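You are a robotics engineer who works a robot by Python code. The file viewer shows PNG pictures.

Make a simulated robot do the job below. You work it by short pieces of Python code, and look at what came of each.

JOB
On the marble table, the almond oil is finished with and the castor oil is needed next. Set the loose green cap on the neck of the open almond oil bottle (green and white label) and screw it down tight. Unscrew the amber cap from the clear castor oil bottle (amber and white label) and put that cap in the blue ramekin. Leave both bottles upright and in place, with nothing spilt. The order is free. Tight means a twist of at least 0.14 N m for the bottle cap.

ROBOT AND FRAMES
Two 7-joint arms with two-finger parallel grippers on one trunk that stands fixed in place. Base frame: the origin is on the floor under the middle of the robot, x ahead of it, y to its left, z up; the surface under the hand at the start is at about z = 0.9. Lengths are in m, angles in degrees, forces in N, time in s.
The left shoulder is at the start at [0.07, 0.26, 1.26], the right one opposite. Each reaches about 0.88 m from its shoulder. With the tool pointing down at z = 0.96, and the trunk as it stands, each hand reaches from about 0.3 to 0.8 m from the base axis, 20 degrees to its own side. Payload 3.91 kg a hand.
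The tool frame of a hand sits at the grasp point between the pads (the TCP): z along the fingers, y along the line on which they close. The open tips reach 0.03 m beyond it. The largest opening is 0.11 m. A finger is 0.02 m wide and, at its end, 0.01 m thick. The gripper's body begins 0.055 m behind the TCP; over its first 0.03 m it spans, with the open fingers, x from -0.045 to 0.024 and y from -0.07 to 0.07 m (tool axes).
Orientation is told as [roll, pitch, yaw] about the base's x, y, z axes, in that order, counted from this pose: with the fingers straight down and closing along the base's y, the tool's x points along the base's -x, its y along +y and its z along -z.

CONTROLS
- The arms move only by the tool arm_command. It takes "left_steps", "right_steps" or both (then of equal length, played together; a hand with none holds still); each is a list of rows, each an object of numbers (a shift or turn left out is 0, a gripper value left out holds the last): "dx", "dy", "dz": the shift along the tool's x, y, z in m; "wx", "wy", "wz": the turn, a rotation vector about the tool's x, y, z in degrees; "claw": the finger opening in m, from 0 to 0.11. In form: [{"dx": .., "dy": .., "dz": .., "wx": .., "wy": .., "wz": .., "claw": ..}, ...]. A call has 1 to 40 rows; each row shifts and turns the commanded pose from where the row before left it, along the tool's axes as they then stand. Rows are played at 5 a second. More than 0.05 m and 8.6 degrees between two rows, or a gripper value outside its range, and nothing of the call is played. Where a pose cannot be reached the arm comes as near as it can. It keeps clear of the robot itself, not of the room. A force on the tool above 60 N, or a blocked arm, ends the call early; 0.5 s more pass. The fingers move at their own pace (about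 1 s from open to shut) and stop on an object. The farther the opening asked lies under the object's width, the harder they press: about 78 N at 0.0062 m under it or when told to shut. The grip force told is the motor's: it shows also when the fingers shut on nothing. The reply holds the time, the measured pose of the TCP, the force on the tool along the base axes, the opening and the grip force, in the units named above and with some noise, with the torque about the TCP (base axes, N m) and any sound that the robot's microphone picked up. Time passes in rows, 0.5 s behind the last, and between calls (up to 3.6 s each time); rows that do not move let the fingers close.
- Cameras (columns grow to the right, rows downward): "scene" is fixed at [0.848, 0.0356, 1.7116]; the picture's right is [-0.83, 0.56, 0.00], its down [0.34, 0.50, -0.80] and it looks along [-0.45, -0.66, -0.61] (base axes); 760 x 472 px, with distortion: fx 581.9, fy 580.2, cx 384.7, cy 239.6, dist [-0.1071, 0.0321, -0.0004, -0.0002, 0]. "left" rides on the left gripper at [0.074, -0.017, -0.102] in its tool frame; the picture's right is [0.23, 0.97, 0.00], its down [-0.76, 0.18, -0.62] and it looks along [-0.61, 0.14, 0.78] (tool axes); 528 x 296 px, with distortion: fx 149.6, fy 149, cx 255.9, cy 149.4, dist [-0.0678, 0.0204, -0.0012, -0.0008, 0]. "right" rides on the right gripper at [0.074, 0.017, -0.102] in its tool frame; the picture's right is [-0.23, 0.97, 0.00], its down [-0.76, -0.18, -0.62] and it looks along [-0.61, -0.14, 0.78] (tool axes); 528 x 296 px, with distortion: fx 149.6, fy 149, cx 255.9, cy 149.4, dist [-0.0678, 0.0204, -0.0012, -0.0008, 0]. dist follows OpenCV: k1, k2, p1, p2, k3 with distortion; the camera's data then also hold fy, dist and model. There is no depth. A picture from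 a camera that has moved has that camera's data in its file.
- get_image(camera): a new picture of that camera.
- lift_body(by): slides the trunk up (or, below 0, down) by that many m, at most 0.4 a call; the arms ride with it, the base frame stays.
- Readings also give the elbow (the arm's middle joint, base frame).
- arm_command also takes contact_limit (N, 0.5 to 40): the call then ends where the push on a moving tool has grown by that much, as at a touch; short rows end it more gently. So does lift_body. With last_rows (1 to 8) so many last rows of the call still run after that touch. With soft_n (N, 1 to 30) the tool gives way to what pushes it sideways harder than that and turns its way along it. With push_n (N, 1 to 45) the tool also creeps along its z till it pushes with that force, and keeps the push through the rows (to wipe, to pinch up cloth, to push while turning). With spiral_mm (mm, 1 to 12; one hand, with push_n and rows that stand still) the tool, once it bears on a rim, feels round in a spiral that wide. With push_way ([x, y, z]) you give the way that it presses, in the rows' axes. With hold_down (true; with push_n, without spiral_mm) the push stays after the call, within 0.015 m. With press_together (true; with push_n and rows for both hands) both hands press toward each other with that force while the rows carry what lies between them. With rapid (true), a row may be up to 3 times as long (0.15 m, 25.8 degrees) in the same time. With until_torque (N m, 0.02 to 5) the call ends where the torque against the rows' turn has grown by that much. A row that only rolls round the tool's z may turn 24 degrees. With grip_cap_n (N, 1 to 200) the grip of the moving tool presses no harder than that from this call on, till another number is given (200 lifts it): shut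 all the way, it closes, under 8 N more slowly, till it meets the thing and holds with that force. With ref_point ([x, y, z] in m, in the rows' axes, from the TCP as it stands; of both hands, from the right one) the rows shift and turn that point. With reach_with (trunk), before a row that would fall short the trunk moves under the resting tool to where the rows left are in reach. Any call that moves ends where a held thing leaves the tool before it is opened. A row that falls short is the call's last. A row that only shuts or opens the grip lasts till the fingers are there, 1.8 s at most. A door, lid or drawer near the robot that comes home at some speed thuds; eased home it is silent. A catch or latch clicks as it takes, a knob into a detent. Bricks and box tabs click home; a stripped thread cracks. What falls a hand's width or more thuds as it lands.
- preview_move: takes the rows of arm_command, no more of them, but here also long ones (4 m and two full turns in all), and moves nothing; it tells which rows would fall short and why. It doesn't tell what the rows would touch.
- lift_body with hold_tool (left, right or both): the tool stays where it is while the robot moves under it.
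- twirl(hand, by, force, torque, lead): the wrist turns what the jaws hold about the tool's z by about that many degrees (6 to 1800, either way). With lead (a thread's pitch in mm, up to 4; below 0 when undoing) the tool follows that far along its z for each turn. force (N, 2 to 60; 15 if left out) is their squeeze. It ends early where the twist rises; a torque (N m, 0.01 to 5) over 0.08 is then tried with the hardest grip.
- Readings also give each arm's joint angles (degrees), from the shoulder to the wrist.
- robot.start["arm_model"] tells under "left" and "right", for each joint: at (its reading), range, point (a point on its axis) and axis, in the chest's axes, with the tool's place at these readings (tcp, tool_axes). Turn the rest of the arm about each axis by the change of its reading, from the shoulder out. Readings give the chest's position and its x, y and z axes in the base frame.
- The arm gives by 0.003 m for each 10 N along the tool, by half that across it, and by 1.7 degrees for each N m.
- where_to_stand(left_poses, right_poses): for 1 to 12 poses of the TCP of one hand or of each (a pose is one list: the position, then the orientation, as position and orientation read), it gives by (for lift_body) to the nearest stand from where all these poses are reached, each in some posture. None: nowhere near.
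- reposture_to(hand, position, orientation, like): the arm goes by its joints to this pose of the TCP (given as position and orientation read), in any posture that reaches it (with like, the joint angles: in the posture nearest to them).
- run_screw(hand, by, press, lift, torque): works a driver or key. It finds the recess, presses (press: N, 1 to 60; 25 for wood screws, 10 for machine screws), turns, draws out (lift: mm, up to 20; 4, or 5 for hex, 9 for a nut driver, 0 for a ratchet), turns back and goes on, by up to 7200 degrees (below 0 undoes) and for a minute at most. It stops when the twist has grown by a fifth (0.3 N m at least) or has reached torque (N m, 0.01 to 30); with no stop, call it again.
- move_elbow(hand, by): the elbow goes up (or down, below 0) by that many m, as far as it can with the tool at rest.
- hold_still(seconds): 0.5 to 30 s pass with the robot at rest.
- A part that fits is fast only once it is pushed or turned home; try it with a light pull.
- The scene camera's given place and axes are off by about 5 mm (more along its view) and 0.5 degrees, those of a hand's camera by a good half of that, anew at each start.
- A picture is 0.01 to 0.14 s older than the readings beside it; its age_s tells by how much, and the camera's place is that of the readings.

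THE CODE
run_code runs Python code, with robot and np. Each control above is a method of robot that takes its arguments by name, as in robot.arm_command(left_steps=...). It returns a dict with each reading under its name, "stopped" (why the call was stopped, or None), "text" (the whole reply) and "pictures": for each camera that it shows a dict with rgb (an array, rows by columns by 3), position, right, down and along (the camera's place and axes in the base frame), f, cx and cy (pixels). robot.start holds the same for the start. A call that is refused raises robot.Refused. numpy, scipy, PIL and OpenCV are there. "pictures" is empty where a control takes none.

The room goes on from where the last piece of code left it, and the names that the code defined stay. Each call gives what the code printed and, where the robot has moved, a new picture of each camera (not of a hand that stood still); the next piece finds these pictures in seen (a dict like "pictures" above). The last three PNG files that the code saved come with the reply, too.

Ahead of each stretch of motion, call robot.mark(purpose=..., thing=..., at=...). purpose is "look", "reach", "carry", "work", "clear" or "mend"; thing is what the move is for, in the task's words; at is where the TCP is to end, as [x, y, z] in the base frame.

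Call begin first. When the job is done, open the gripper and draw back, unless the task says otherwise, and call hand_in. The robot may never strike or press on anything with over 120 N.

Request:
begin()

```text
The code runs in /workdir/runs/start0.
clock: 0.0
left_position: [0.5244, -0.0521, 1.2038]
left_orientation: [0.0, 0.1, 0.0]
left_ft_force: [0.6, 0.6, -0.9]
left_ft_torque: [0.0, -0.02, -0.01]
left_gripper_width: 0.1101
left_grasp_force: 0.2
left_joint angles: [136.7, -15.1, -130.6, 76.2, -44.4, 55.4, -172.1]
left_elbow: [0.3302, 0.1363, 1.506]
right_position: [0.4312, -0.464, 1.2226]
right_orientation: [0.0, 0.0, 0.0]
right_ft_force: [-0.8, -0.2, -0.5]
right_ft_torque: [-0.02, -0.02, 0.03]
right_gripper_width: 0.1099
right_grasp_force: 0.0
right_joint angles: [-17.9, 137.0, 19.1, 108.1, -67.8, 39.6, 131.9]
right_elbow: [0.1889, -0.5126, 1.5201]
trunk travel left (down, up): [-0.77, 0.17]
chest position: [0.0002, -0.0008, 1.2589]
chest axes: [[1.0, 0.0002, -0.0002], [-0.0002, 1.0, 0.0003], [0.0002, -0.0003, 1.0]]
at 0 s; pictures: scene, right, left
```

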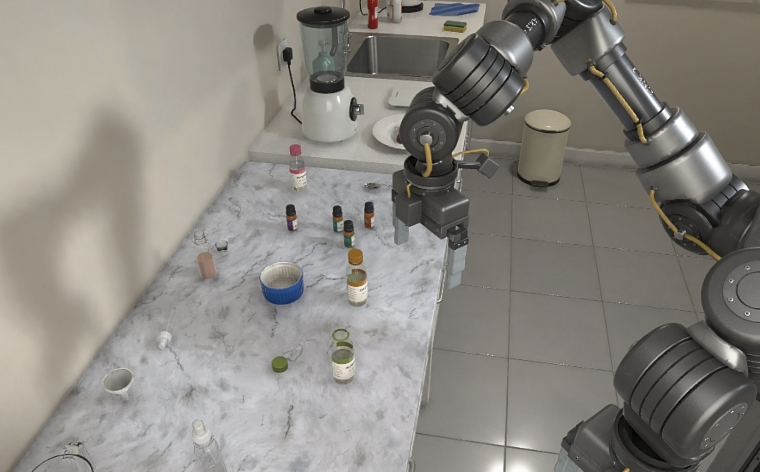

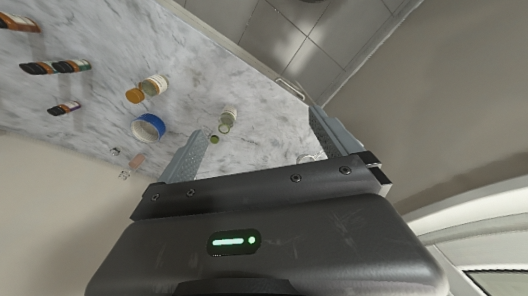

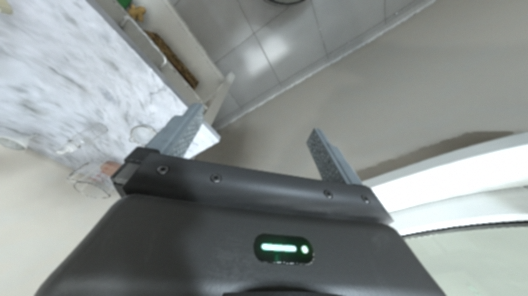

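```python
import cv2, json
from PIL import Image
S=robot.start
for k,v in S.items():
    if k not in('pictures',): print(k, v if k!='arm_model' else json.dumps(v))
for k,p in S['pictures'].items():
    print(k,{a:(b if a!='rgb' else b.shape) for a,b in p.items()})
def crop(p,box,s,name):
    im=Image.fromarray(p['rgb']).crop(box); im=im.resize((im.width*s,im.height*s),Image.BICUBIC); im.save(name)
crop(S['pictures']['scene'],(240,180,440,400),5,'a.png')
crop(S['pictures']['right'],(100,50,260,170),7,'b.png')
```

```text
stopped None
text clock: 0.0
left_position: [0.5244, -0.0521, 1.2038]
left_orientation: [0.0, 0.1, 0.0]
left_ft_force: [0.6, 0.6, -0.9]
left_ft_torque: [0.0, -0.02, -0.01]
left_gripper_width: 0.1101
left_grasp_force: 0.2
left_joint angles: [136.7, -15.1, -130.6, 76.2, -44.4, 55.4, -172.1]
left_elbow: [0.3302, 0.1363, 1.506]
right_position: [0.4312, -0.464, 1.2226]
right_orientation: [0.0, 0.0, 0.0]
right_ft_force: [-0.8, -0.2, -0.5]
right_ft_torque: [-0.02, -0.02, 0.03]
right_gripper_width: 0.1099
right_grasp_force: 0.0
right_joint angles: [-17.9, 137.0, 19.1, 108.1, -67.8, 39.6, 131.9]
right_elbow: [0.1889, -0.5126, 1.5201]
trunk travel left (down, up): [-0.77, 0.17]
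chest position: [0.0002, -0.0008, 1.2589]
chest axes: [[1.0, 0.0002, -0.0002], [-0.0002, 1.0, 0.0003], [0.0002, -0.0003, 1.0]]
clock 0.0
left_position [0.5244, -0.0521, 1.2038]
left_orientation [0.0, 0.1, 0.0]
left_ft_force [0.6, 0.6, -0.9]
left_ft_torque [0.0, -0.02, -0.01]
left_gripper_width 0.1101
left_grasp_force 0.2
left_joint angles [136.7, -15.1, -130.6, 76.2, -44.4, 55.4, -172.1]
left_elbow [0.3302, 0.1363, 1.506]
right_position [0.4312, -0.464, 1.2226]
right_orientation [0.0, 0.0, 0.0]
right_ft_force [-0.8, -0.2, -0.5]
right_ft_torque [-0.02, -0.02, 0.03]
right_gripper_width 0.1099
right_grasp_force 0.0
right_joint angles [-17.9, 137.0, 19.1, 108.1, -67.8, 39.6, 131.9]
right_elbow [0.1889, -0.5126, 1.5201]
trunk travel left (down, up) [-0.77, 0.17]
chest position [0.0002, -0.0008, 1.2589]
chest axes [[1.0, 0.0002, -0.0002], [-0.0002, 1.0, 0.0003], [0.0002, -0.0003, 1.0]]
arm_model {"left": {"at": [136.67, -15.07, -130.64, 76.19, -44.43, 55.4, -172.14], "range": [[-66.0, 170.0], [-23.0, 147.0], [-147.0, 147.0], [2.0, 144.0], [-84.0, 84.0], [-115.0, 115.0], [-172.0, 172.0]], "point": [[0.0698, 0.1881, 0.0], [0.0698, 0.2605, 0.0], [0.145, 0.231, 0.0798], [0.331, 0.1394, 0.2476], [0.4614, -0.0425, 0.179], [0.5246, -0.0512, 0.1349], [0.5246, -0.0512, 0.0799]], "axis": [[0.0, -1.0, 0.0003], [-0.7275, 0.0002, 0.6861], [-0.6625, 0.2598, -0.7025], [0.6682, 0.6288, -0.3976], [-0.5626, 0.0774, -0.8231], [0.1364, 0.9907, -0.0001], [0.0001, 0.0, 1.0]], "slides": [false, false, false, false, false, false, false], "tcp": [0.5246, -0.0512, -0.0551], "tool_axes": [[-1.0, -0.0004, 0.0001], [-0.0004, 1.0, 0.0], [-0.0001, 0.0, -1.0]]}, "right": {"at": [-17.92, 137.01, 19.12, 108.14, -67.81, 39.56, 131.94], "range": [[-66.0, 170.0], [-23.0, 147.0], [-147.0, 147.0], [2.0, 144.0], [-84.0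, 84.0], [-115.0, 115.0], [-172.0, 172.0]], "point": [[0.0698, -0.1875, 0.0001], [0.0698, -0.2598, 0.0001], [0.0953, -0.3372, 0.0792], [0.1849, -0.5104, 0.2612], [0.3981, -0.426, 0.2134], [0.4311, -0.4628, 0.1536], [0.4311, -0.4628, 0.0986]], "axis": [[0.0, -1.0, 0.0003], [-0.9515, 0.0001, 0.3076], [0.225, -0.6817, 0.6962], [-0.1135, 0.6913, 0.7136], [0.5152, -0.5732, 0.6372], [0.7438, 0.6684, 0.0], [0.0003, -0.0003, -1.0]], "slides": [false, false, false, false, false, false, false], "tcp": [0.4312, -0.4628, -0.0364], "tool_axes": [[-1.0, -0.0001, -0.0003], [-0.0001, 1.0, -0.0003], [0.0003, -0.0003, -1.0]]}}
scene {'position': array([0.848 , 0.0356, 1.7116]), 'right': array([-0.8274,  0.5617,  0.    ]), 'down': array([ 0.3406,  0.5017, -0.7952]), 'along': array([-0.4466, -0.6579, -0.6064]), 'f': 581.9, 'cx': 384.7, 'cy': 239.6, 'fy': 580.2, 'dist': array([-0.1071,  0.0321, -0.0004, -0.0002,  0.    ]), 'model': 'radial', 'age_s': 0.013, 'rgb': (472, 760, 3)}
right {'position': array([ 0.358 , -0.4469,  1.3243]), 'right': array([0.2267, 0.9739, 0.0016]), 'down': array([ 0.7614, -0.1783,  0.6233]), 'along': array([ 0.6073, -0.1402, -0.782 ]), 'f': 149.6, 'cx': 255.9, 'cy': 149.4, 'fy': 149.0, 'dist': array([-0.0678,  0.0204, -0.0012, -0.0008,  0.    ]), 'model': 'radial', 'age_s': 0.039, 'rgb': (296, 528, 3)}
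left {'position': array([ 0.4518, -0.0684,  1.3048]), 'right': array([-2.289e-01,  9.734e-01, -2.000e-04]), 'down': array([0.7615, 0.1792, 0.6229]), 'along': array([ 0.6065,  0.1425, -0.7823]), 'f': 149.6, 'cx': 255.9, 'cy': 149.4, 'fy': 149.0, 'dist': array([-0.0678,  0.0204, -0.0012, -0.0008,  0.    ]), 'model': 'radial', 'age_s': 0.04, 'rgb': (296, 528, 3)}
at 0 s; pictures: a.png, b.png
```

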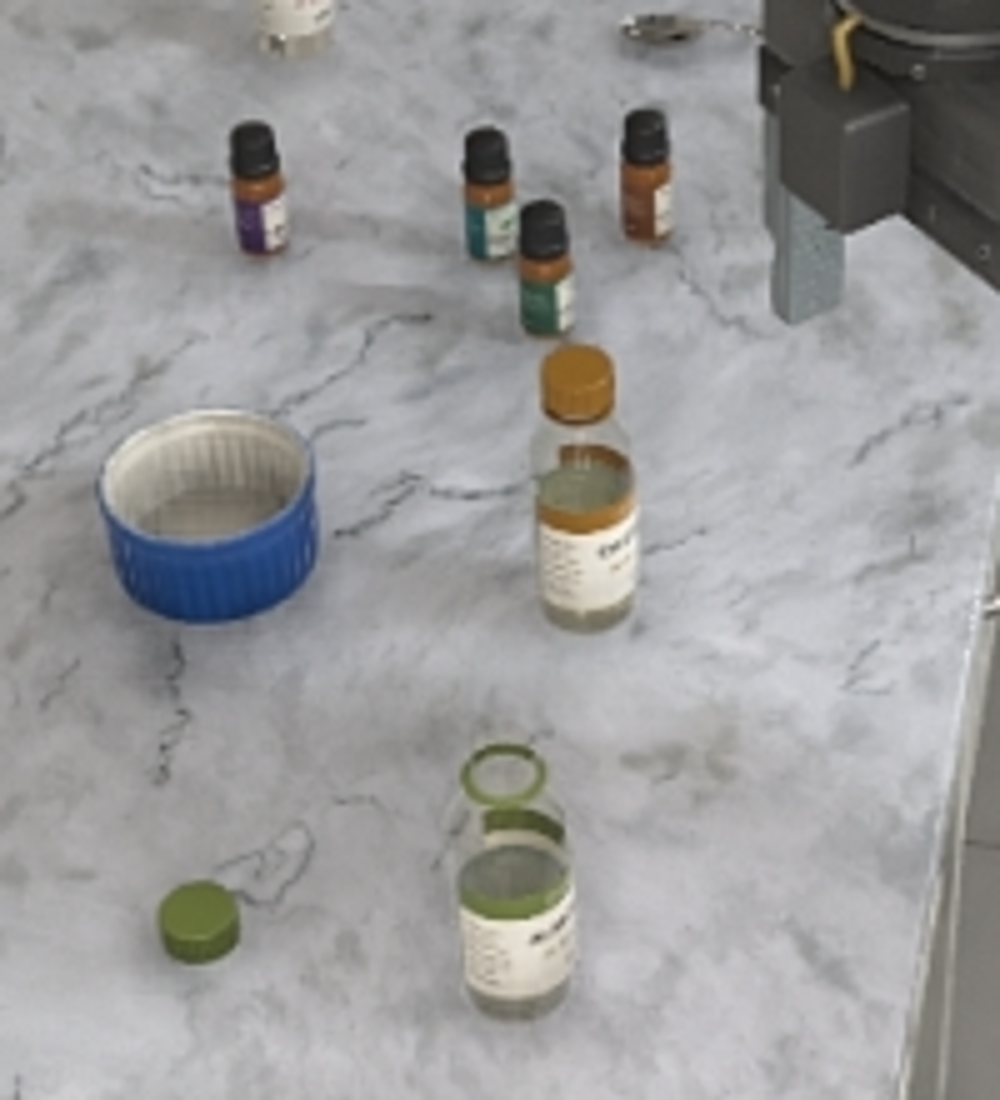

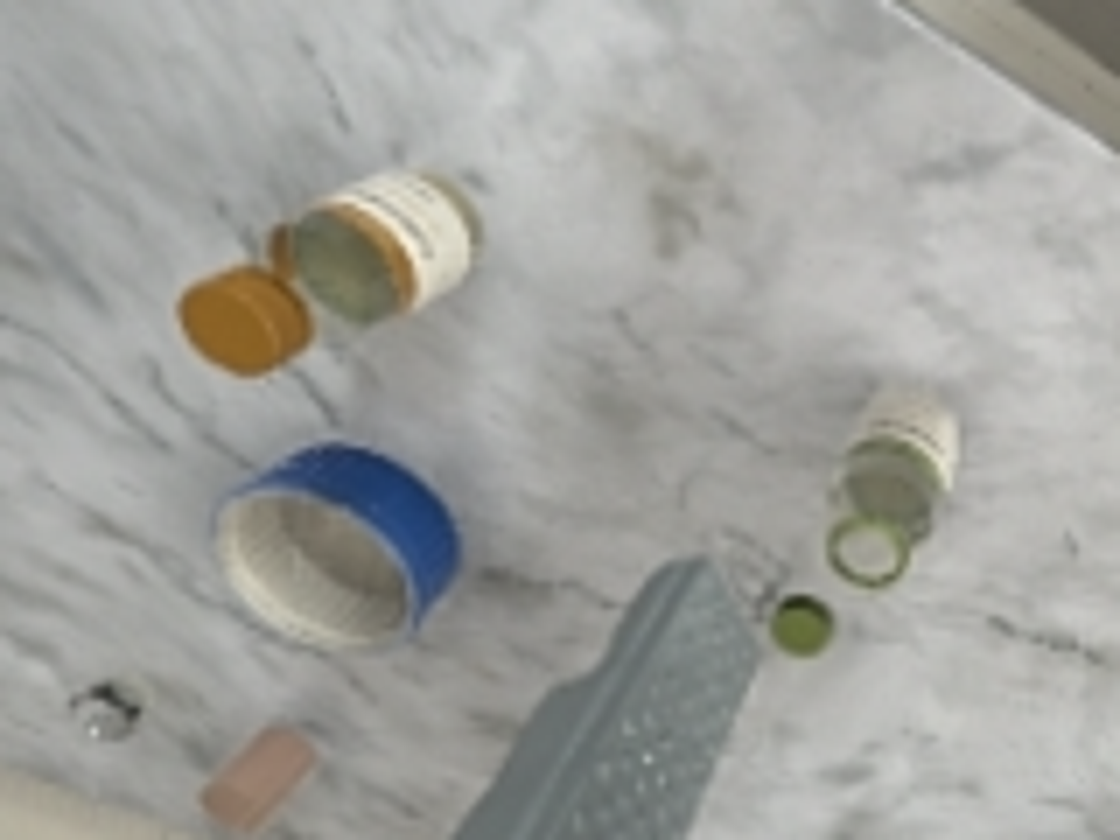

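```python
from scipy.spatial.transform import Rotation as Rot
def K(p): return np.array([[p['f'],0,p['cx']],[0,p['fy'],p['cy']],[0,0,1.]])
def Rc(p):
    R=np.array([p['right'],p['down'],p['along']]).T
    u,_,vt=np.linalg.svd(R); return u@vt
def ray(p,u,v):
    n=cv2.undistortPointsIter(np.array([[[u,v]]],float),K(p),np.array(p['dist'],float),None,None,(3,100,1e-9))[0,0]
    d=Rc(p)@np.array([n[0],n[1],1]); return np.array(p['position']),d/np.linalg.norm(d)
def proj(p,X):
    X=np.atleast_2d(np.array(X,float)); c=(X-p['position'])@Rc(p)
    return cv2.projectPoints(c,np.zeros(3),np.zeros(3),K(p),np.array(p['dist'],float))[0][:,0]
def onz(p,u,v,z):
    o,d=ray(p,u,v); return o+d*(z-o[2])/d[2]
def tri(*obs):
    A=np.zeros((3,3));b=np.zeros(3);rs=[]
    for p,u,v in obs:
        o,d=ray(p,u,v);M=np.eye(3)-np.outer(d,d);A+=M;b+=M@o;rs.append((o,M))
    X=np.linalg.solve(A,b); return X,[float(np.linalg.norm(M@(X-o))) for o,M in rs]
sc=S['pictures']['scene'];rc=S['pictures']['right'];lc=S['pictures']['left']
def A(x,y): return (sc,240+(x+.5)/5-.5,180+(y+.5)/5-.5)
def B(x,y): return (rc,100+(x+.5)/7-.5,50+(y+.5)/7-.5)
np.set_printoptions(precision=4,suppress=True)
print('amber top',tri(A(577,368),B(229,326)))
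print('green ring',tri(A(503,775),B(868,551)))
print('green cap top',tri(A(199,910),B(802,631)))
print('ramekin top',tri(A(207,478),B(316,567)))
print('almond liquid',tri(A(514,872),B(889,487)))
print('castor liquid',tri(A(585,487),B(349,268)))
for z in (0.88,0.9,0.92):
    print(z,onz(*A(520,985),z),onz(*A(588,603),z),onz(*A(200,935),z),onz(*A(915,1000),z),onz(*A(990,600),z))
crop(sc,(315,315,375,395),12,'a.png')
crop(sc,(330,240,390,315),12,'b.png')
crop(sc,(0,100,480,472),3,'c.png')
```

```text
amber top (array([ 0.3982, -0.7326,  1.0032]), [0.002323520423197876, 0.0023235204231982958])
green ring (array([ 0.5288, -0.57  ,  0.992 ]), [0.001373572215300703, 0.0013735722153005085])
green cap top (array([ 0.6134, -0.6537,  0.8971]), [0.0015952601639806318, 0.001595260163980423])
ramekin top (array([ 0.5128, -0.8455,  0.9217]), [0.002910422965830176, 0.0029104229658300416])
almond liquid (array([ 0.5278, -0.5693,  0.9431]), [0.0015976993750901533, 0.0015976993750900584])
castor liquid (array([ 0.3989, -0.7285,  0.9439]), [0.001666418812726084, 0.0016664188127260332])
0.88 [ 0.5272 -0.5693  0.88  ] [ 0.3996 -0.7266  0.88  ] [ 0.6133 -0.655   0.88  ] [ 0.4131 -0.4835  0.88  ] [ 0.2604 -0.6341  0.88  ]
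0.9 [ 0.5349 -0.5547  0.9   ] [ 0.4104 -0.7082  0.9   ] [ 0.619  -0.6384  0.9   ] [ 0.4236 -0.471   0.9   ] [ 0.2745 -0.618   0.9   ]
0.92 [ 0.5426 -0.5402  0.92  ] [ 0.4212 -0.6899  0.92  ] [ 0.6246 -0.6218  0.92  ] [ 0.4341 -0.4585  0.92  ] [ 0.2887 -0.6019  0.92  ]
at 0 s; pictures: a.png, b.png, c.png
```

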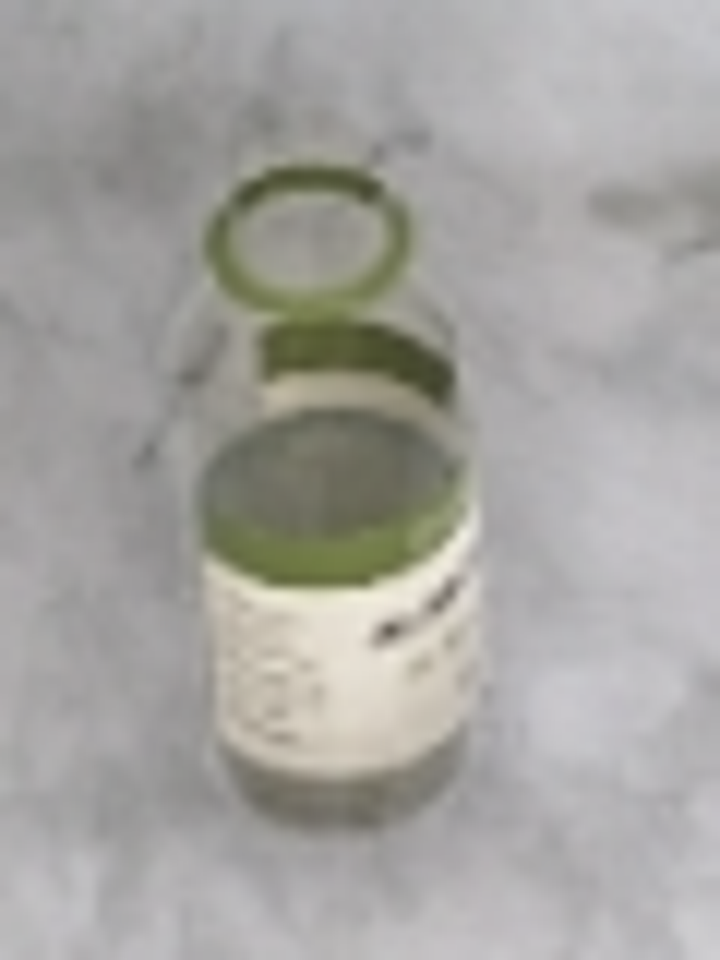

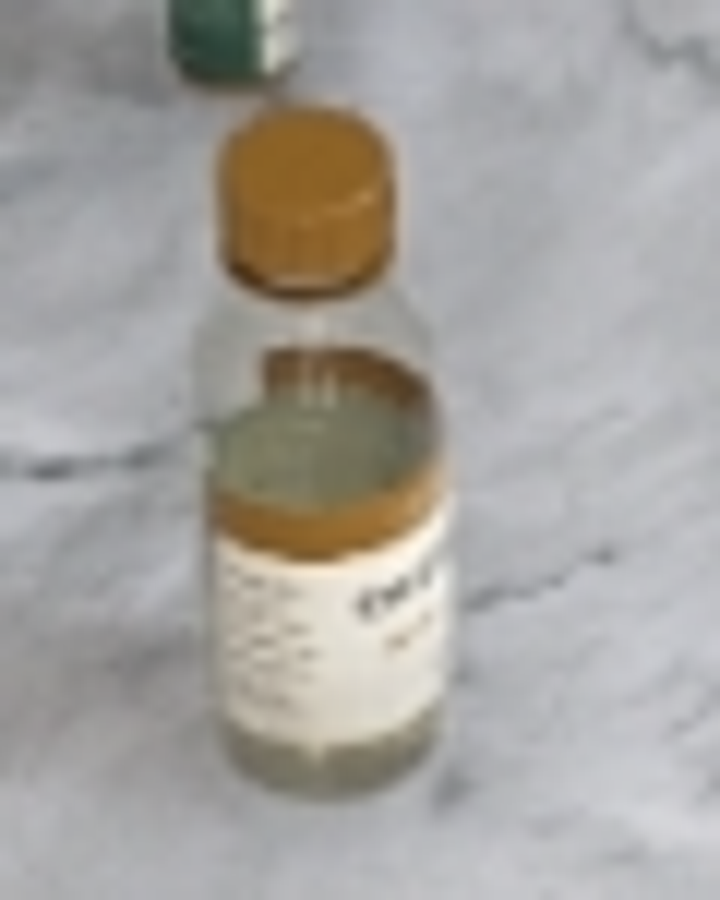

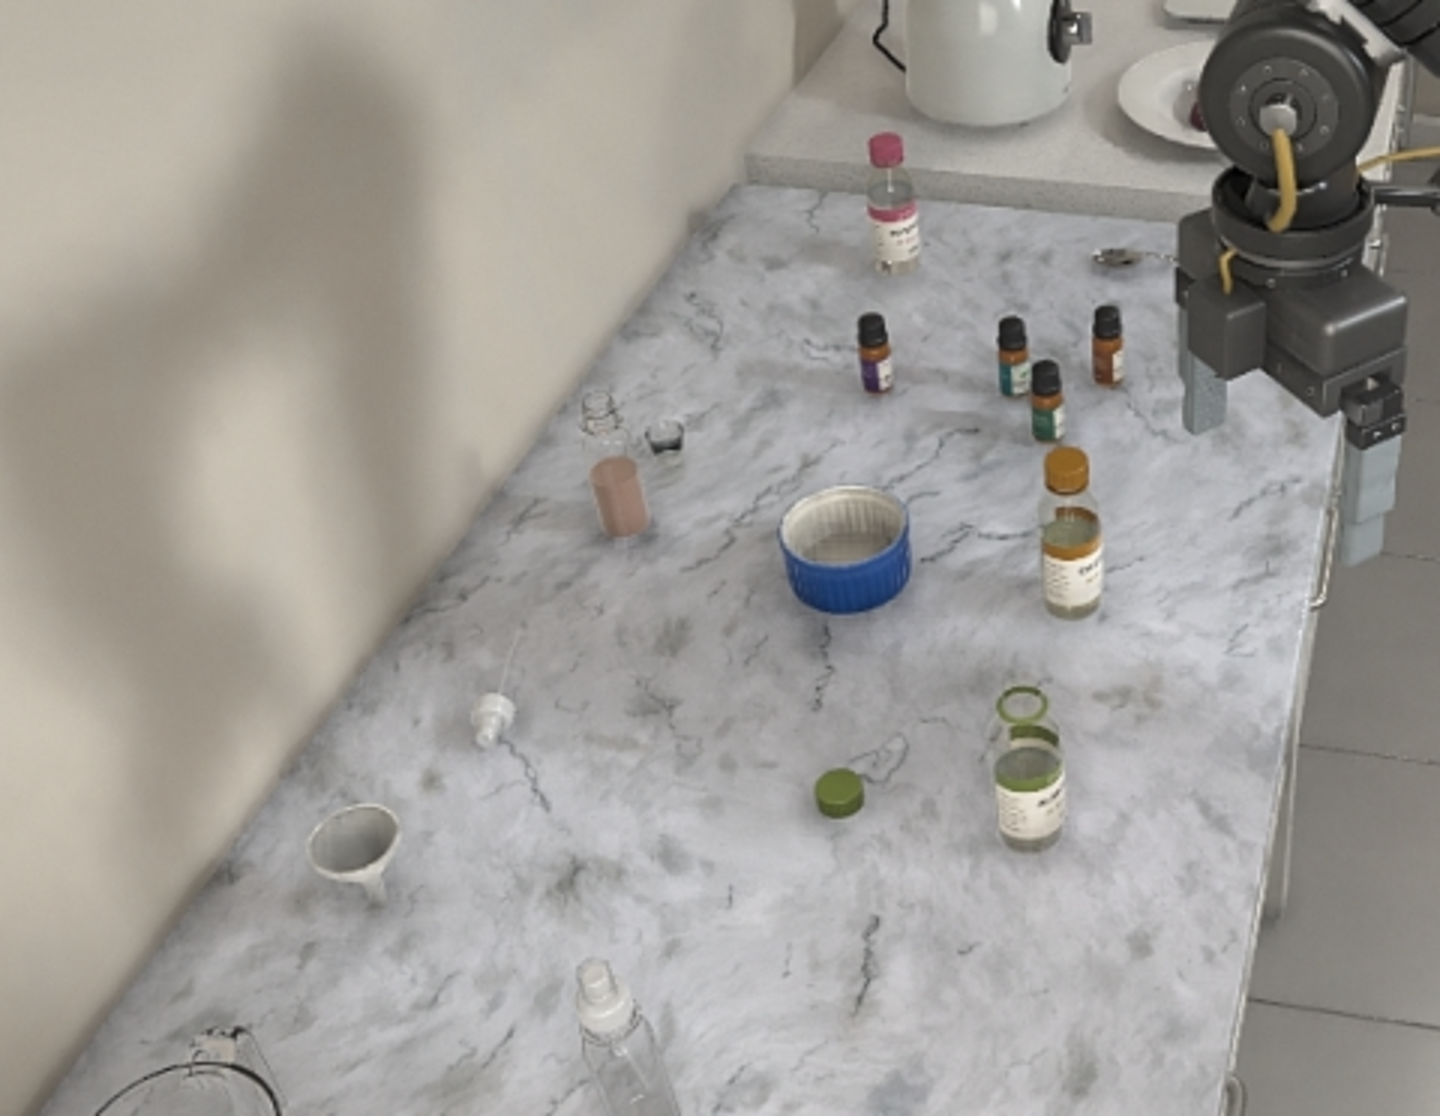

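```python
def avg(cam,n=8):
    ps=[]
    for i in range(n):
        r=robot.get_image(camera=cam); ps.append(r['pictures'][cam])
    p=dict(ps[-1]); p['f32']=np.mean([q['rgb'].astype(float) for q in ps],0); p['rgb']=p['f32'].round().astype(np.uint8)
    for k in('position','right','down','along'): p[k]=np.mean([q[k] for q in ps],0)
    return p,r
sc0,r=avg('scene',8); print(r['text'])
def crop2(p,box,s,name,lo=None,hi=None):
    a=p.get('f32',p['rgb'].astype(float))[box[1]:box[3],box[0]:box[2]]
    a=cv2.resize(a,None,fx=s,fy=s,interpolation=cv2.INTER_CUBIC)
    if lo is not None: a=(a-lo)/(hi-lo)*255
    a=np.clip(a,0,255).astype(np.uint8)
    if name: Image.fromarray(a).save(name)
    return a
crop2(sc0,(320,312,365,362),18,'a.png',110,190)
R0=np.diag([-1.,1,-1])
def RofO(o): return Rot.from_euler('xyz',o,degrees=True).as_matrix()@R0
def OofR(R): return Rot.from_matrix(R@R0.T).as_euler('xyz',degrees=True)
def sideR(az,tilt):
    a=np.radians(az);t=np.radians(tilt)
    z=np.array([np.cos(a)*np.cos(t),np.sin(a)*np.cos(t),-np.sin(t)]); x=np.array([np.cos(a)*np.sin(t),np.sin(a)*np.sin(t),np.cos(t)])
    return np.array([x,np.cross(z,x),z]).T
for nm,kw in [('L almond',dict(left_poses=[[0.528,-0.57,0.94,*OofR(sideR(-61,5))]])),
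  ('R cap',dict(right_poses=[[0.613,-0.654,0.912,0,0,-30]])),
  ('R ramekin',dict(right_poses=[[0.513,-0.845,0.93,0,0,-45]])),
  ('R castor',dict(right_poses=[[0.399,-0.729,1.02,0,0,-45]]))]:
    try: print(nm,robot.where_to_stand(**kw)['text'])
    except Exception as e: print(nm,e)
```

```text
taken
L almond by: None
R cap by: None
R ramekin by: None
R castor by: 0.0
at 0 s; pictures: scene, a.png
```

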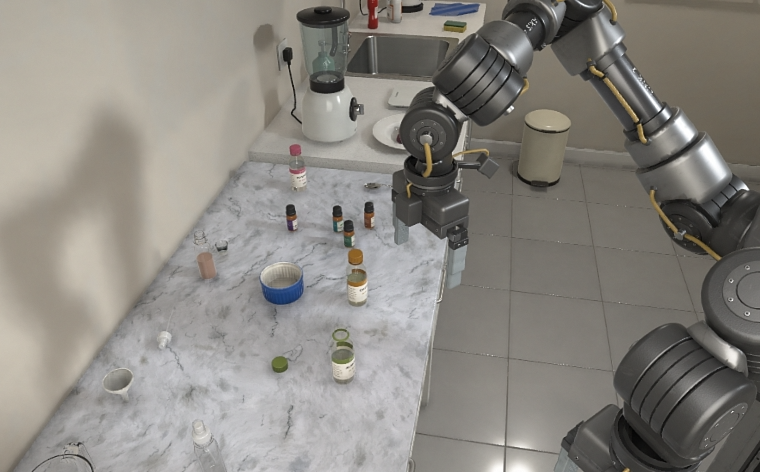

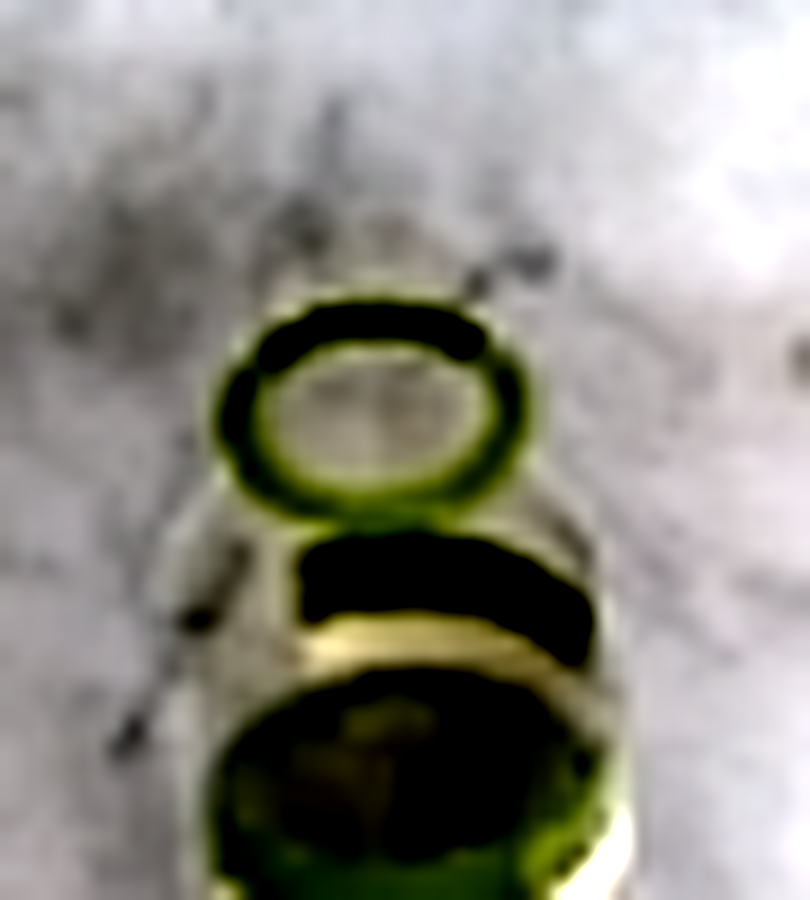

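```python
from scipy.optimize import least_squares
AM=S['arm_model']
def fk(h,q,cz=1.2589,full=False):
    m=AM[h];R=np.eye(3);t=np.zeros(3);pts=[]
    for i in range(7):
        a=np.array(m['axis'][i]);a/=np.linalg.norm(a);p=np.array(m['point'][i])
        pts.append(R@p+t+[0,-0.0008,cz])
        Ri=Rot.from_rotvec(a*np.radians(q[i]-m['at'][i])).as_matrix()
        t=R@(p-Ri@p)+t;R=R@Ri
    P=R@np.array(m['tcp'])+t+[0,-0.0008,cz];Q=R@np.array(m['tool_axes']).T
    return (P,Q,np.array(pts)) if full else (P,Q)
for h in('right','left'):
  for e in (2,10,20,30,40,50,60):
    q=list(AM[h]['at']);q[3]=e;P,Q,pts=fk(h,q,full=True);print(h,e,np.linalg.norm(pts[5]-pts[1]))
def leanR(yaw,az,lean):
    # tool down at given yaw, then finger direction leaned toward azimuth az
    a=np.radians(az);ax=np.array([np.sin(a),-np.cos(a),0])
    return Rot.from_rotvec(ax*np.radians(lean)).as_matrix()@RofO([0,0,yaw])
print(leanR(0,0,10)[:,2])
for yaw in(-90,-36,0,54):
  print(yaw,[(l,robot.where_to_stand(right_poses=[[0.613-0.03*np.sin(np.radians(l))*.81,-0.654+0.03*np.sin(np.radians(l))*.59,0.912,*OofR(leanR(yaw,-36,l))]])['text']) for l in (0,3,6,10,15)])
print([(l,robot.where_to_stand(right_poses=[[0.513-0.025*np.sin(np.radians(l))*.6,-0.845+0.025*np.sin(np.radians(l))*.8,0.93,*OofR(leanR(-53,-53,l))]])['text']) for l in (15,20,25,30,35,40)])
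```

```text
right 2 0.6449194839012544
right 10 0.6469621532320597
right 20 0.6452819691919716
right 30 0.6389133272654334
right 40 0.6279114505318127
right 50 0.6123723964925556
right 60 0.5924333903573318
left 2 0.6690585770817298
left 10 0.6709795834645257
left 20 0.6688984402877561
left 30 0.661854650770615
left 40 0.6499059761379067
left 50 0.6331508202225197
left 60 0.6117281496006889
[ 0.1736  0.     -0.9848]
-90 [(0, 'by: None'), (3, 'by: None'), (6, 'by: -0.1'), (10, 'by: -0.1'), (15, 'by: -0.1')]
-36 [(0, 'by: None'), (3, 'by: None'), (6, 'by: -0.1'), (10, 'by: -0.1'), (15, 'by: -0.1')]
0 [(0, 'by: None'), (3, 'by: None'), (6, 'by: -0.1'), (10, 'by: -0.1'), (15, 'by: -0.1')]
54 [(0, 'by: None'), (3, 'by: None'), (6, 'by: -0.1'), (10, 'by: -0.1'), (15, 'by: -0.1')]
[(15, 'by: None'), (20, 'by: None'), (25, 'by: -0.1'), (30, 'by: -0.1'), (35, 'by: -0.1'), (40, 'by: -0.1')]
at 0 s; pictures: scene
```

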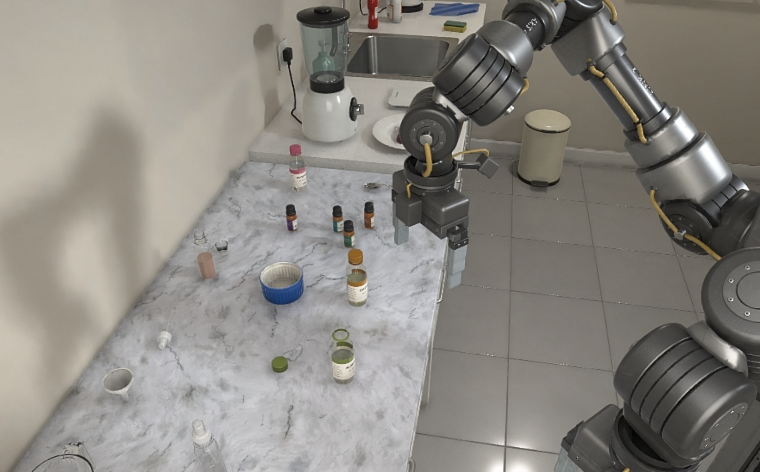

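```python
def ik(h,P,R,q0,cz,w=1e-4,margin=2):
    rg=np.array(AM[h]['range']);q0=np.clip(q0,rg[:,0]+margin+.01,rg[:,1]-margin-.01)
    def f(q):
        p,Q=fk(h,q,cz); return np.r_[p-P,0.3*Rot.from_matrix(Q@R.T).as_rotvec(),w*np.radians(q-q0)]
    s=least_squares(f,q0,bounds=(rg[:,0]+margin,rg[:,1]-margin),x_scale=50); return s.x,np.linalg.norm(s.fun[:3]),np.degrees(np.linalg.norm(s.fun[3:6])/.3)
qR=np.array(S['right_joint angles']);qL=np.array(S['left_joint angles'])
for cz in(1.16,1.11):
  for l in(0,3,6,8):
    R=leanR(144,-36,l);P=np.array([0.613,-0.654,0.888])-0.024*R[:,2]
    q,e,a=ik('right',P,R,np.r_[qR[:6],0],cz);print(cz,l,q.round(0),round(e,4),round(a,2))
e1=onz(sc,240+915/5,380,0.88);e2=onz(sc,240+990/5,300,0.88);e3=onz(sc,1222/3,1110/3,0.88);e4=onz(sc,1340/3,430/3,0.88)
print(e1,e2,e3,e4)
print('spray top',onz(sc,198,323+100,1.03),onz(sc,198,423,1.0),onz(sc,198,423,1.06))
t=(e3-e4)[:2];t/=np.linalg.norm(t);nrm=np.array([t[1],-t[0]]);print(t,nrm)
for H in([0.565,-0.39],[0.6,-0.355],[0.54,-0.42]):
  H=np.array(H);az=np.degrees(np.arctan2(H[1]-.26,H[0]-.07))
  print(H,'inside',(H-e3[:2])@nrm,'az',az,proj(sc,[[*H,0.88],[*H,1.0]]))
  for cz in(1.16,1.11,1.06):
    for tl in(5,12):
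      q,e,a=ik('left',np.r_[H,0.94],sideR(az,tl),np.r_[qL[:6],0],cz);print('  L',cz,tl,q.round(0),round(e,4),round(a,2))
    q,e,a=ik('right',np.r_[H,1.03],RofO([0,0,38]),qR,cz);print('  R',cz,q.round(0),round(e,4),round(a,2))
  print(robot.where_to_stand(left_poses=[[*H,0.94,*OofR(sideR(az,8))]])['text'])
```

```text
1.16 0 [-64. 145. -10.  56.  -8.  52.  -6.] 0.029 3.13
1.16 3 [-64. 145.  -9.  57.  -9.  49.  -7.] 0.0219 2.3
1.16 6 [-64. 145.  -8.  58. -10.  46.  -7.] 0.0149 1.52
1.16 8 [-64. 144.  -8.  58. -10.  43.  -8.] 0.0103 1.03
1.11 0 [-64. 145.  -8.  48. -13.  61. -11.] 0.0136 1.94
1.11 3 [-64. 145.  -6.  48. -17.  58. -13.] 0.0066 0.94
1.11 6 [-64. 145.  -3.  49. -21.  54. -16.] 0.0 0.0
1.11 8 [-64. 143.   6.  50. -34.  49. -26.] 0.0 0.0
[ 0.4131 -0.4824  0.88  ] [ 0.2605 -0.6327  0.88  ] [ 0.4228 -0.5171  0.88  ] [-0.1905 -1.1601  0.88  ]
spray top [ 0.7964 -0.5012  1.03  ] [ 0.7941 -0.5249  1.    ] [ 0.7987 -0.4776  1.06  ]
[0.6902 0.7236] [ 0.7236 -0.6902]
[ 0.565 -0.39 ] inside 0.01519663441762989 az -52.70933308003393 [[381.6053 459.9391]
 [381.3246 415.0328]]
  L 1.16 5 [  62.  -21.  -92.   59.   13.  -24. -117.] 0.0344 1.85
  L 1.16 12 [  65.  -21.  -91.   60.    4.  -29. -111.] 0.0336 1.63
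  R 1.16 [-51. 145.  41.  88. -68.  32.  97.] 0.0 0.0
  L 1.11 5 [  68.  -21.  -92.   62.   10.  -29. -111.] 0.0289 1.59
  L 1.11 12 [  71.  -21.  -90.   63.   -0.  -32. -105.] 0.0294 1.56
  R 1.11 [-51. 144.  52.  82. -82.  32.  90.] 0.0 0.0
  L 1.06 5 [  75.  -21.  -91.   65.    5.  -32. -104.] 0.0255 1.42
  L 1.06 12 [ 78. -21. -89.  66.  -6. -34. -97.] 0.0273 1.62
  R 1.06 [-45. 145.  48.  82. -82.  37.  88.] 0.009 1.94
by: None
[ 0.6   -0.355] inside 0.01636756718437756 az -49.24561078410291 [[375.3935 487.9735]
 [374.4907 443.9764]]
  L 1.16 5 [  63.  -21.  -93.   54.   15.  -24. -114.] 0.0164 0.91
  L 1.16 12 [  66.  -21.  -91.   56.    5.  -28. -109.] 0.0147 0.7
  R 1.16 [-62. 145.  62.  79. -82.  24.  92.] 0.0075 1.56
  L 1.11 5 [  69.  -21.  -93.   58.   11.  -28. -109.] 0.0095 0.53
  L 1.11 12 [  72.  -21.  -90.   59.   -0.  -31. -103.] 0.0094 0.49
  R 1.11 [-55. 145.  59.  80. -82.  28.  92.] 0.0156 3.3
  L 1.06 5 [  76.  -21.  -92.   60.    6.  -32. -103.] 0.0051 0.28
  L 1.06 12 [ 79. -21. -88.  61.  -6. -34. -96.] 0.0067 0.4
  R 1.06 [-49. 145.  56.  81. -82.  32.  92.] 0.0257 5.47
by: -0.3
[ 0.54 -0.42] inside 0.017811160294435066 az -55.348684087995466 [[384.0404 438.9734]
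 [383.9877 393.565 ]]
  L 1.16 5 [  61.  -21.  -92.   62.   12.  -24. -118.] 0.0536 2.74
  L 1.16 12 [  64.  -21.  -91.   63.    4.  -28. -113.] 0.0534 2.54
  R 1.16 [-43. 144.  28.  94. -58.  34. 100.] 0.0 0.0
  L 1.11 5 [  67.  -21.  -92.   65.    9.  -28. -112.] 0.049 2.58
  L 1.11 12 [  70.  -21.  -90.   66.   -1.  -31. -106.] 0.0499 2.6
  R 1.11 [-40. 145.  32.  90. -66.  38.  95.] 0.0 0.0
  L 1.06 5 [  74.  -21.  -91.   68.    5.  -31. -105.] 0.0463 2.5
  L 1.06 12 [ 77. -21. -89.  69.  -5. -33. -98.] 0.0482 2.77
  R 1.06 [-40. 145.  39.  83. -79.  41.  86.] 0.0 0.0
by: None
at 0 s; pictures: scene
```

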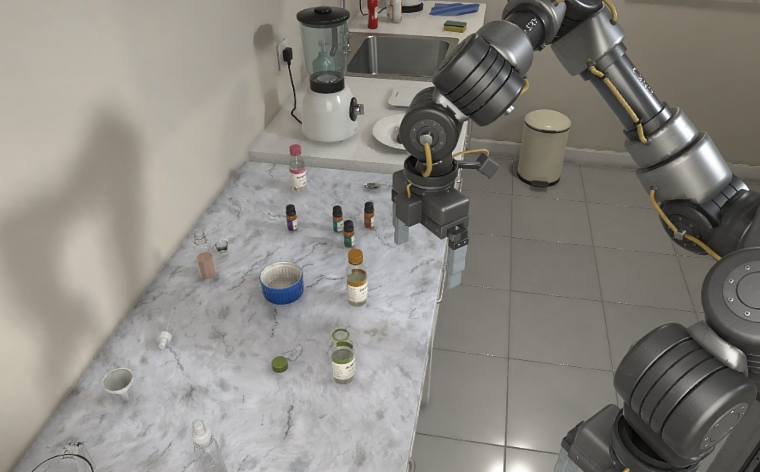

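```python
e3=onz(sc,1222/3,100+1110/3,0.88);e4=onz(sc,1340/3,100+430/3,0.88)
t=(e3-e4)[:2];t/=np.linalg.norm(t);nrm=np.array([t[1],-t[0]]);print(e3,e4,t,nrm)
ins=lambda H:(np.array(H)[:2]-e1[:2])@nrm
qRn=np.array([110,20,-130,60,-40,60,0.])
for l in(0,3,6):
  for cz in(1.16,1.11):
    R=leanR(144,-36,l);P=np.array([0.613,-0.654,0.888])-0.024*R[:,2]
    for q0 in(qRn,[110,20,130,60,40,60,0],[70,30,0,30,0,-90,0]):
      q,e,a=ik('right',P,R,np.array(q0,float),cz);print('cap',cz,l,q.round(0),round(e,4),round(a,2))
for s in(0.24,0.30,0.36):
  H=e1[:2]+t*s+nrm*0.03;az=np.degrees(np.arctan2(H[1]-.26,H[0]-.07));print(H,ins(H),az)
  for cz in(1.16,1.11):
    for da in(0,-15):
      q,e,a=ik('left',np.r_[H,0.94],sideR(az+da,8),np.r_[qL[:6],-100],cz);print('  L',cz,da,q.round(0),round(e,4),round(a,2))
    for q0 in(qR,qRn):
      q,e,a=ik('right',np.r_[H,1.03],RofO([0,0,38]),q0,cz);print('  R',cz,q.round(0),round(e,4),round(a,2))
```

```text
[ 0.5417 -0.3525  0.88  ] [ 0.1237 -0.7732  0.88  ] [0.7048 0.7094] [ 0.7094 -0.7048]
cap 1.16 0 [  97.   36. -145.   22.  -68.   48.  -60.] 0.0185 3.3
cap 1.16 0 [100.  34. 145.  30.  55.  54.  47.] 0.0131 2.22
cap 1.16 0 [  77.   39.   10.   12.  -42.  -92. -143.] 0.0 0.0
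cap 1.11 0 [ 103.   37. -145.   23.  -74.   46.  -64.] 0.0221 3.95
cap 1.11 0 [107.  34. 145.  32.  54.  59.  45.] 0.0125 2.15
cap 1.11 0 [  82.   40.   11.   12.  -45.  -98. -140.] 0.0 0.0
cap 1.16 3 [  97.   36. -145.   21.  -66.   47.  -59.] 0.0102 1.8
cap 1.16 3 [100.  34. 145.  29.  54.  53.  46.] 0.0049 0.82
cap 1.16 3 [  76.   41.    8.   12.  -54.  -88. -131.] 0.0 0.0
cap 1.11 3 [ 103.   37. -145.   23.  -73.   46.  -63.] 0.0137 2.44
cap 1.11 3 [106.  34. 145.  31.  53.  58.  45.] 0.0042 0.72
cap 1.11 3 [  82.   41.    9.   12.  -57.  -95. -129.] 0.0 0.0
cap 1.16 6 [  96.   36. -145.   20.  -65.   46.  -58.] 0.0018 0.32
cap 1.16 6 [105.  31. 145.  40.  43.  48.  35.] 0.0 0.0
cap 1.16 6 [  76.   42.    4.   14.  -64.  -84. -121.] 0.0 0.0
cap 1.11 6 [ 103.   36. -145.   22.  -71.   45.  -63.] 0.0053 0.94
cap 1.11 6 [111.  31. 145.  43.  40.  53.  32.] 0.0 0.0
cap 1.11 6 [  82.   42.    6.   12.  -67.  -91. -120.] 0.0 0.0
[ 0.6035 -0.3333] 0.029999999999999926 -48.03417023094169
  L 1.16 0 [  69.  -21. -101.   54.   13.  -29. -102.] 0.0 0.0
  L 1.16 -15 [  74.  -19. -109.   51.   12.   -9.  -92.] 0.0 0.0
  R 1.16 [-63. 145.  65.  81. -82.  22.  96.] 0.013 2.7
  R 1.16 [ 121.   28. -128.   78.  -74.   31.   96.] 0.0 0.0
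  L 1.11 0 [  82.  -21. -109.   60.    7.  -34.  -83.] 0.0 0.0
  L 1.11 -15 [  81.  -18. -109.   57.    9.  -13.  -86.] 0.0 0.0
  R 1.11 [-57. 145.  62.  82. -82.  27.  96.] 0.0207 4.35
  R 1.11 [ 126.   26. -130.   73.  -79.   37.   92.] 0.0 0.0
[ 0.6458 -0.2907] 0.029999999999999954 -43.722262216189065
  L 1.16 0 [  79.  -19. -117.   55.   13.  -33.  -79.] 0.0 0.0
  L 1.16 -15 [  75.  -15. -109.   51.   13.  -10.  -91.] 0.0 0.0
  R 1.16 [-64. 145.  67.  83. -78.  20. 100.] 0.0458 7.75
  R 1.16 [ 116.   18. -127.   61.  -78.   35.   91.] 0.0 0.0
  L 1.11 0 [  86.  -18. -116.   61.    7.  -35.  -74.] 0.0 0.0
  L 1.11 -15 [  82.  -13. -109.   57.    9.  -13.  -86.] 0.0 0.0
  R 1.11 [-62. 145.  71.  81. -82.  21.  98.] 0.0467 9.26
  R 1.11 [ 120.   15. -131.   56.  -82.   42.   85.] 0.0 0.0
[ 0.6881 -0.2481] 0.029999999999999916 -39.42262296422476
  L 1.16 0 [  79.  -16. -117.   53.   13.  -32.  -79.] 0.0 0.0
  L 1.16 -15 [  76.  -12. -108.   50.   13.   -9.  -90.] 0.0 0.0
  R 1.16 [-64. 145.  67.  84. -71.  19. 103.] 0.0796 13.12
  R 1.16 [ 109.    1. -140.   31.  -82.   52.   77.] 0.0 0.0
  L 1.11 0 [  86.  -14. -116.   60.    7.  -35.  -73.] 0.0 0.0
  L 1.11 -15 [  82.  -10. -108.   56.   10.  -13.  -85.] 0.0 0.0
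  R 1.11 [-64. 145.  75.  82. -80.  19. 100.] 0.0809 13.71
  R 1.11 [ 116.    1. -145.   36.  -80.   58.   79.] 0.0055 1.01
at 0 s; pictures: none, as the robot has not moved
```

```python
def best(h,P,R,q0,cz):
    last=None
    for m in(0.5,2,4,6,8,10,13,16,20):
        q,e,a=ik(h,P,R,q0,cz,margin=m)
        if e>3e-4 or a>.1: break
        last=(m,q.round(0));q0=q
    return last
for cz in(1.16,1.13,1.10):
  print('cz',cz)
  print(' almond',best('right',[0.528,-0.57,1.05],RofO([0,0,38]),qR,cz))
  print(' castor',best('right',[0.399,-0.729,1.05],RofO([0,0,38]),qR,cz))
  for l in(6,9,12):
    R=leanR(144,-36,l);P=np.array([0.613,-0.654,0.888])-0.024*R[:,2]
    print(' cap',l,best('right',P,R,np.r_[qR[:6],0],cz))
  for l in(25,30,35):
    R=leanR(38,-53,l);P=np.array([0.513,-0.845,0.905])-0.024*R[:,2]
    print(' ram',l,best('right',P,R,qR,cz))
  for H in([0.5,-0.32],[0.47,-0.36],[0.52,-0.35],[0.45,-0.32]):
    az=np.degrees(np.arctan2(H[1]-.26,H[0]-.07))
    print(' H',H,round(ins(H),3),'R',best('right',[*H,1.05],RofO([0,0,25]),qR,cz),'L',best('left',[*H,0.95],sideR(-65,5),np.r_[qL[:6],-100],cz))
```

```text
cz 1.16
 almond (10, array([-43., 137.,  20.,  74., -67.,  40.,  70.]))
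 castor (16, array([-27., 131., -17.,  71., -52.,  49.,  55.]))
 cap 6 None
 cap 9 None
 cap 12 (0.5, array([-65., 140.,   7.,  57., -28.,  37., -21.]))
 ram 25 (4, array([-61., 126.,  -5.,  51., -20.,  29.,  72.]))
 ram 30 (8, array([-56., 124.,  -5.,  58., -20.,  19.,  71.]))
 ram 35 (13, array([-53., 122.,  -3.,  63., -23.,   9.,  68.]))
 H [0.5, -0.32] -0.053 R (6, array([-50., 141.,  57., 107., -75.,  27., 128.])) L (10, array([  75.,  -13., -112.,   78.,   21.,  -28., -100.]))
 H [0.47, -0.36] -0.046 R (10, array([-41., 137.,  45., 114., -69.,  28., 127.])) L (6, array([  63.,  -17.,  -98.,   75.,   14.,  -27., -116.]))
 H [0.52, -0.35] -0.017 R (6, array([-49., 141.,  51., 101., -74.,  28., 120.])) L (6, array([  70.,  -17., -105.,   68.,   15.,  -21., -103.]))
 H [0.45, -0.32] -0.088 R (10, array([-45., 137.,  56., 120., -73.,  27., 136.])) L (10, array([  72.,  -13., -111.,   86.,   24.,  -35., -106.]))
cz 1.13
 almond (8, array([-41., 139.,  19.,  71., -70.,  43.,  67.]))
 castor (16, array([-27., 131., -12.,  66., -63.,  50.,  47.]))
 cap 6 (0.5, array([-65., 146., -10.,  51.,  -6.,  53.,  -5.]))
 cap 9 (2, array([-64., 142.,   3.,  53., -27.,  46., -21.]))
 cap 12 (4, array([-62., 141.,   7.,  57., -31.,  39., -23.]))
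 ram 25 (10, array([-56., 128., -11.,  52., -18.,  32.,  74.]))
 ram 30 (13, array([-52., 125.,  -7.,  58., -23.,  21.,  69.]))
 ram 35 (16, array([-48., 124.,  -8.,  64., -22.,  11.,  69.]))
 H [0.5, -0.32] -0.053 R (4, array([-44., 143.,  53., 106., -74.,  32., 127.])) L (10, array([  80.,  -13., -112.,   81.,   19.,  -30.,  -95.]))
 H [0.47, -0.36] -0.046 R (8, array([-36., 139.,  43., 112., -69.,  32., 125.])) L (6, array([  69.,  -17.,  -99.,   78.,   13.,  -30., -110.]))
 H [0.52, -0.35] -0.017 R (4, array([-44., 143.,  49.,  99., -74.,  33., 119.])) L (6, array([  77.,  -17., -107.,   71.,   15.,  -24.,  -96.]))
 H [0.45, -0.32] -0.088 R (8, array([-39., 139.,  52., 118., -72.,  31., 135.])) L (10, array([  77.,  -13., -111.,   89.,   21.,  -38., -102.]))
cz 1.1
 almond (6, array([-40., 141.,  20.,  66., -76.,  46.,  62.]))
 castor (13, array([-27., 134., -14.,  63., -64.,  55.,  44.]))
 cap 6 (2, array([-64., 144.,   2.,  47., -30.,  55., -23.]))
 cap 9 (4, array([-62., 142.,   6.,  51., -35.,  47., -26.]))
 cap 12 (6, array([-59., 141.,   8.,  56., -36.,  41., -27.]))
 ram 25 (13, array([-52., 128., -10.,  51., -23.,  33.,  70.]))
 ram 30 (16, array([-47., 126.,  -9.,  58., -25.,  23.,  68.]))
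 ram 35 (20, array([-44., 125., -10.,  65., -25.,  13.,  68.]))
 H [0.5, -0.32] -0.053 R (2, array([-40., 145.,  51., 104., -74.,  36., 125.])) L (10, array([  85.,  -13., -112.,   84.,   17.,  -32.,  -90.]))
 H [0.47, -0.36] -0.046 R (8, array([-35., 139.,  47., 109., -75.,  36., 122.])) L (6, array([  74.,  -17.,  -99.,   80.,   10.,  -33., -104.]))
 H [0.52, -0.35] -0.017 R (2, array([-41., 145.,  47.,  97., -75.,  37., 117.])) L (6, array([  82.,  -17., -108.,   73.,   13.,  -26.,  -90.]))
 H [0.45, -0.32] -0.088 R (6, array([-34., 141.,  50., 116., -72.,  36., 133.])) L (10, array([  82.,  -13., -109.,   92.,   18.,  -40.,  -97.]))
at 0 s; pictures: none, as the robot has not moved
```

```python
from scipy.interpolate import CubicSpline, PchipInterpolator
from scipy.spatial.transform import Slerp, RotationSpline
st=dict(S)
def pose(h): return np.array(st[h+'_position']),RofO(st[h+'_orientation'])
def upd(r,show=True):
    for k,v in r.items():
        if k!='pictures': st[k]=v
    if show: print(r['text'])
    return r
def torows(P,R,poses,claws=None):
    rows=[]
    for i,(p,Q) in enumerate(poses):
        d=R.T@(p-P);w=np.degrees(Rot.from_matrix(R.T@Q).as_rotvec())
        row=dict(zip(('dx','dy','dz','wx','wy','wz'),map(float,np.r_[d,w])))
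        if claws is not None and claws[i] is not None: row['claw']=float(claws[i])
        rows.append(row);P,R=p,Q
    return rows
def prof(n,r=0.3):
    u=(np.arange(n*20)+.5)/(n*20);v=np.minimum(1,np.minimum(u,1-u)/r);v=np.sin(v*np.pi/2)**1.5
    s=np.cumsum(v);return (s/s[-1])[19::20]
def path(h,wps,step=0.035,ang=7.5,n=None,start=None):
    P,R=start or pose(h);Ps=np.array([P]+[np.array(w[0],float) for w in wps]);Rs=Rot.from_matrix([R]+[w[1] for w in wps])
    d=np.maximum(np.linalg.norm(np.diff(Ps,axis=0),axis=1)/step,np.degrees((Rs[:-1].inv()*Rs[1:]).magnitude())/ang)+1e-6
    u=np.r_[0,np.cumsum(d)];cs=PchipInterpolator(u,Ps);sl=Slerp(u,Rs)
    uu=np.linspace(0,u[-1],600);pp=cs(uu);rr=sl(uu)
    dd=np.maximum(np.linalg.norm(np.diff(pp,axis=0),axis=1)/step,np.degrees((rr[:-1].inv()*rr[1:]).magnitude())/ang)+1e-9
    L=np.r_[0,np.cumsum(dd)]
    if n is None: n=max(2,int(np.ceil(L[-1]/0.73)))
    us=np.clip(np.interp(prof(n)*L[-1],L,uu),0,u[-1])
    return [(cs(x),sl(x).as_matrix()) for x in us]
def rows(h,wps,claw=None,claw_at=0,**k):
    ps=path(h,wps,**k);cl=[None]*len(ps)
    if claw is not None: cl[min(claw_at,len(ps)-1)]=claw
    return torows(*(k.get('start') or pose(h)),ps,cl)
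def mx(rs): return len(rs),max(np.linalg.norm([r['dx'],r['dy'],r['dz']]) for r in rs),max(np.linalg.norm([r['wx'],r['wy'],r['wz']]) for r in rs)
rc0,_=avg('right',6)
robot.mark(purpose='reach',thing='castor oil bottle',at=[0.431,-0.464,1.083])
r=upd(robot.lift_body(by=-0.14))
```

```text
clock: 2.4
left_position: [0.5248, -0.0532, 1.0649]
left_orientation: [0.0, 0.1, 0.0]
left_ft_force: [-0.2, 0.6, -1.2]
left_ft_torque: [-0.02, -0.03, -0.02]
left_gripper_width: 0.1101
left_grasp_force: 0.1
left_joint angles: [136.8, -15.1, -130.8, 76.2, -44.2, 55.5, -172.0]
left_elbow: [0.3288, 0.1401, 1.3689]
right_position: [0.4312, -0.4638, 1.0827]
right_orientation: [0.0, -0.1, 0.0]
right_ft_force: [-1.2, -0.1, 0.0]
right_ft_torque: [0.02, 0.01, -0.04]
right_gripper_width: 0.1099
right_grasp_force: 0.1
right_joint angles: [-17.8, 137.0, 19.0, 108.2, -67.8, 39.6, 131.9]
right_elbow: [0.1858, -0.5092, 1.3807]
trunk travel left (down, up): [-0.63, 0.31]
chest position: [0.0005, 0.0007, 1.1193]
chest axes: [[1.0, 0.0, 0.0002], [0.0, 1.0, 0.0], [-0.0002, 0.0, 1.0]]
at 2 s; pictures: scene, right, left
```

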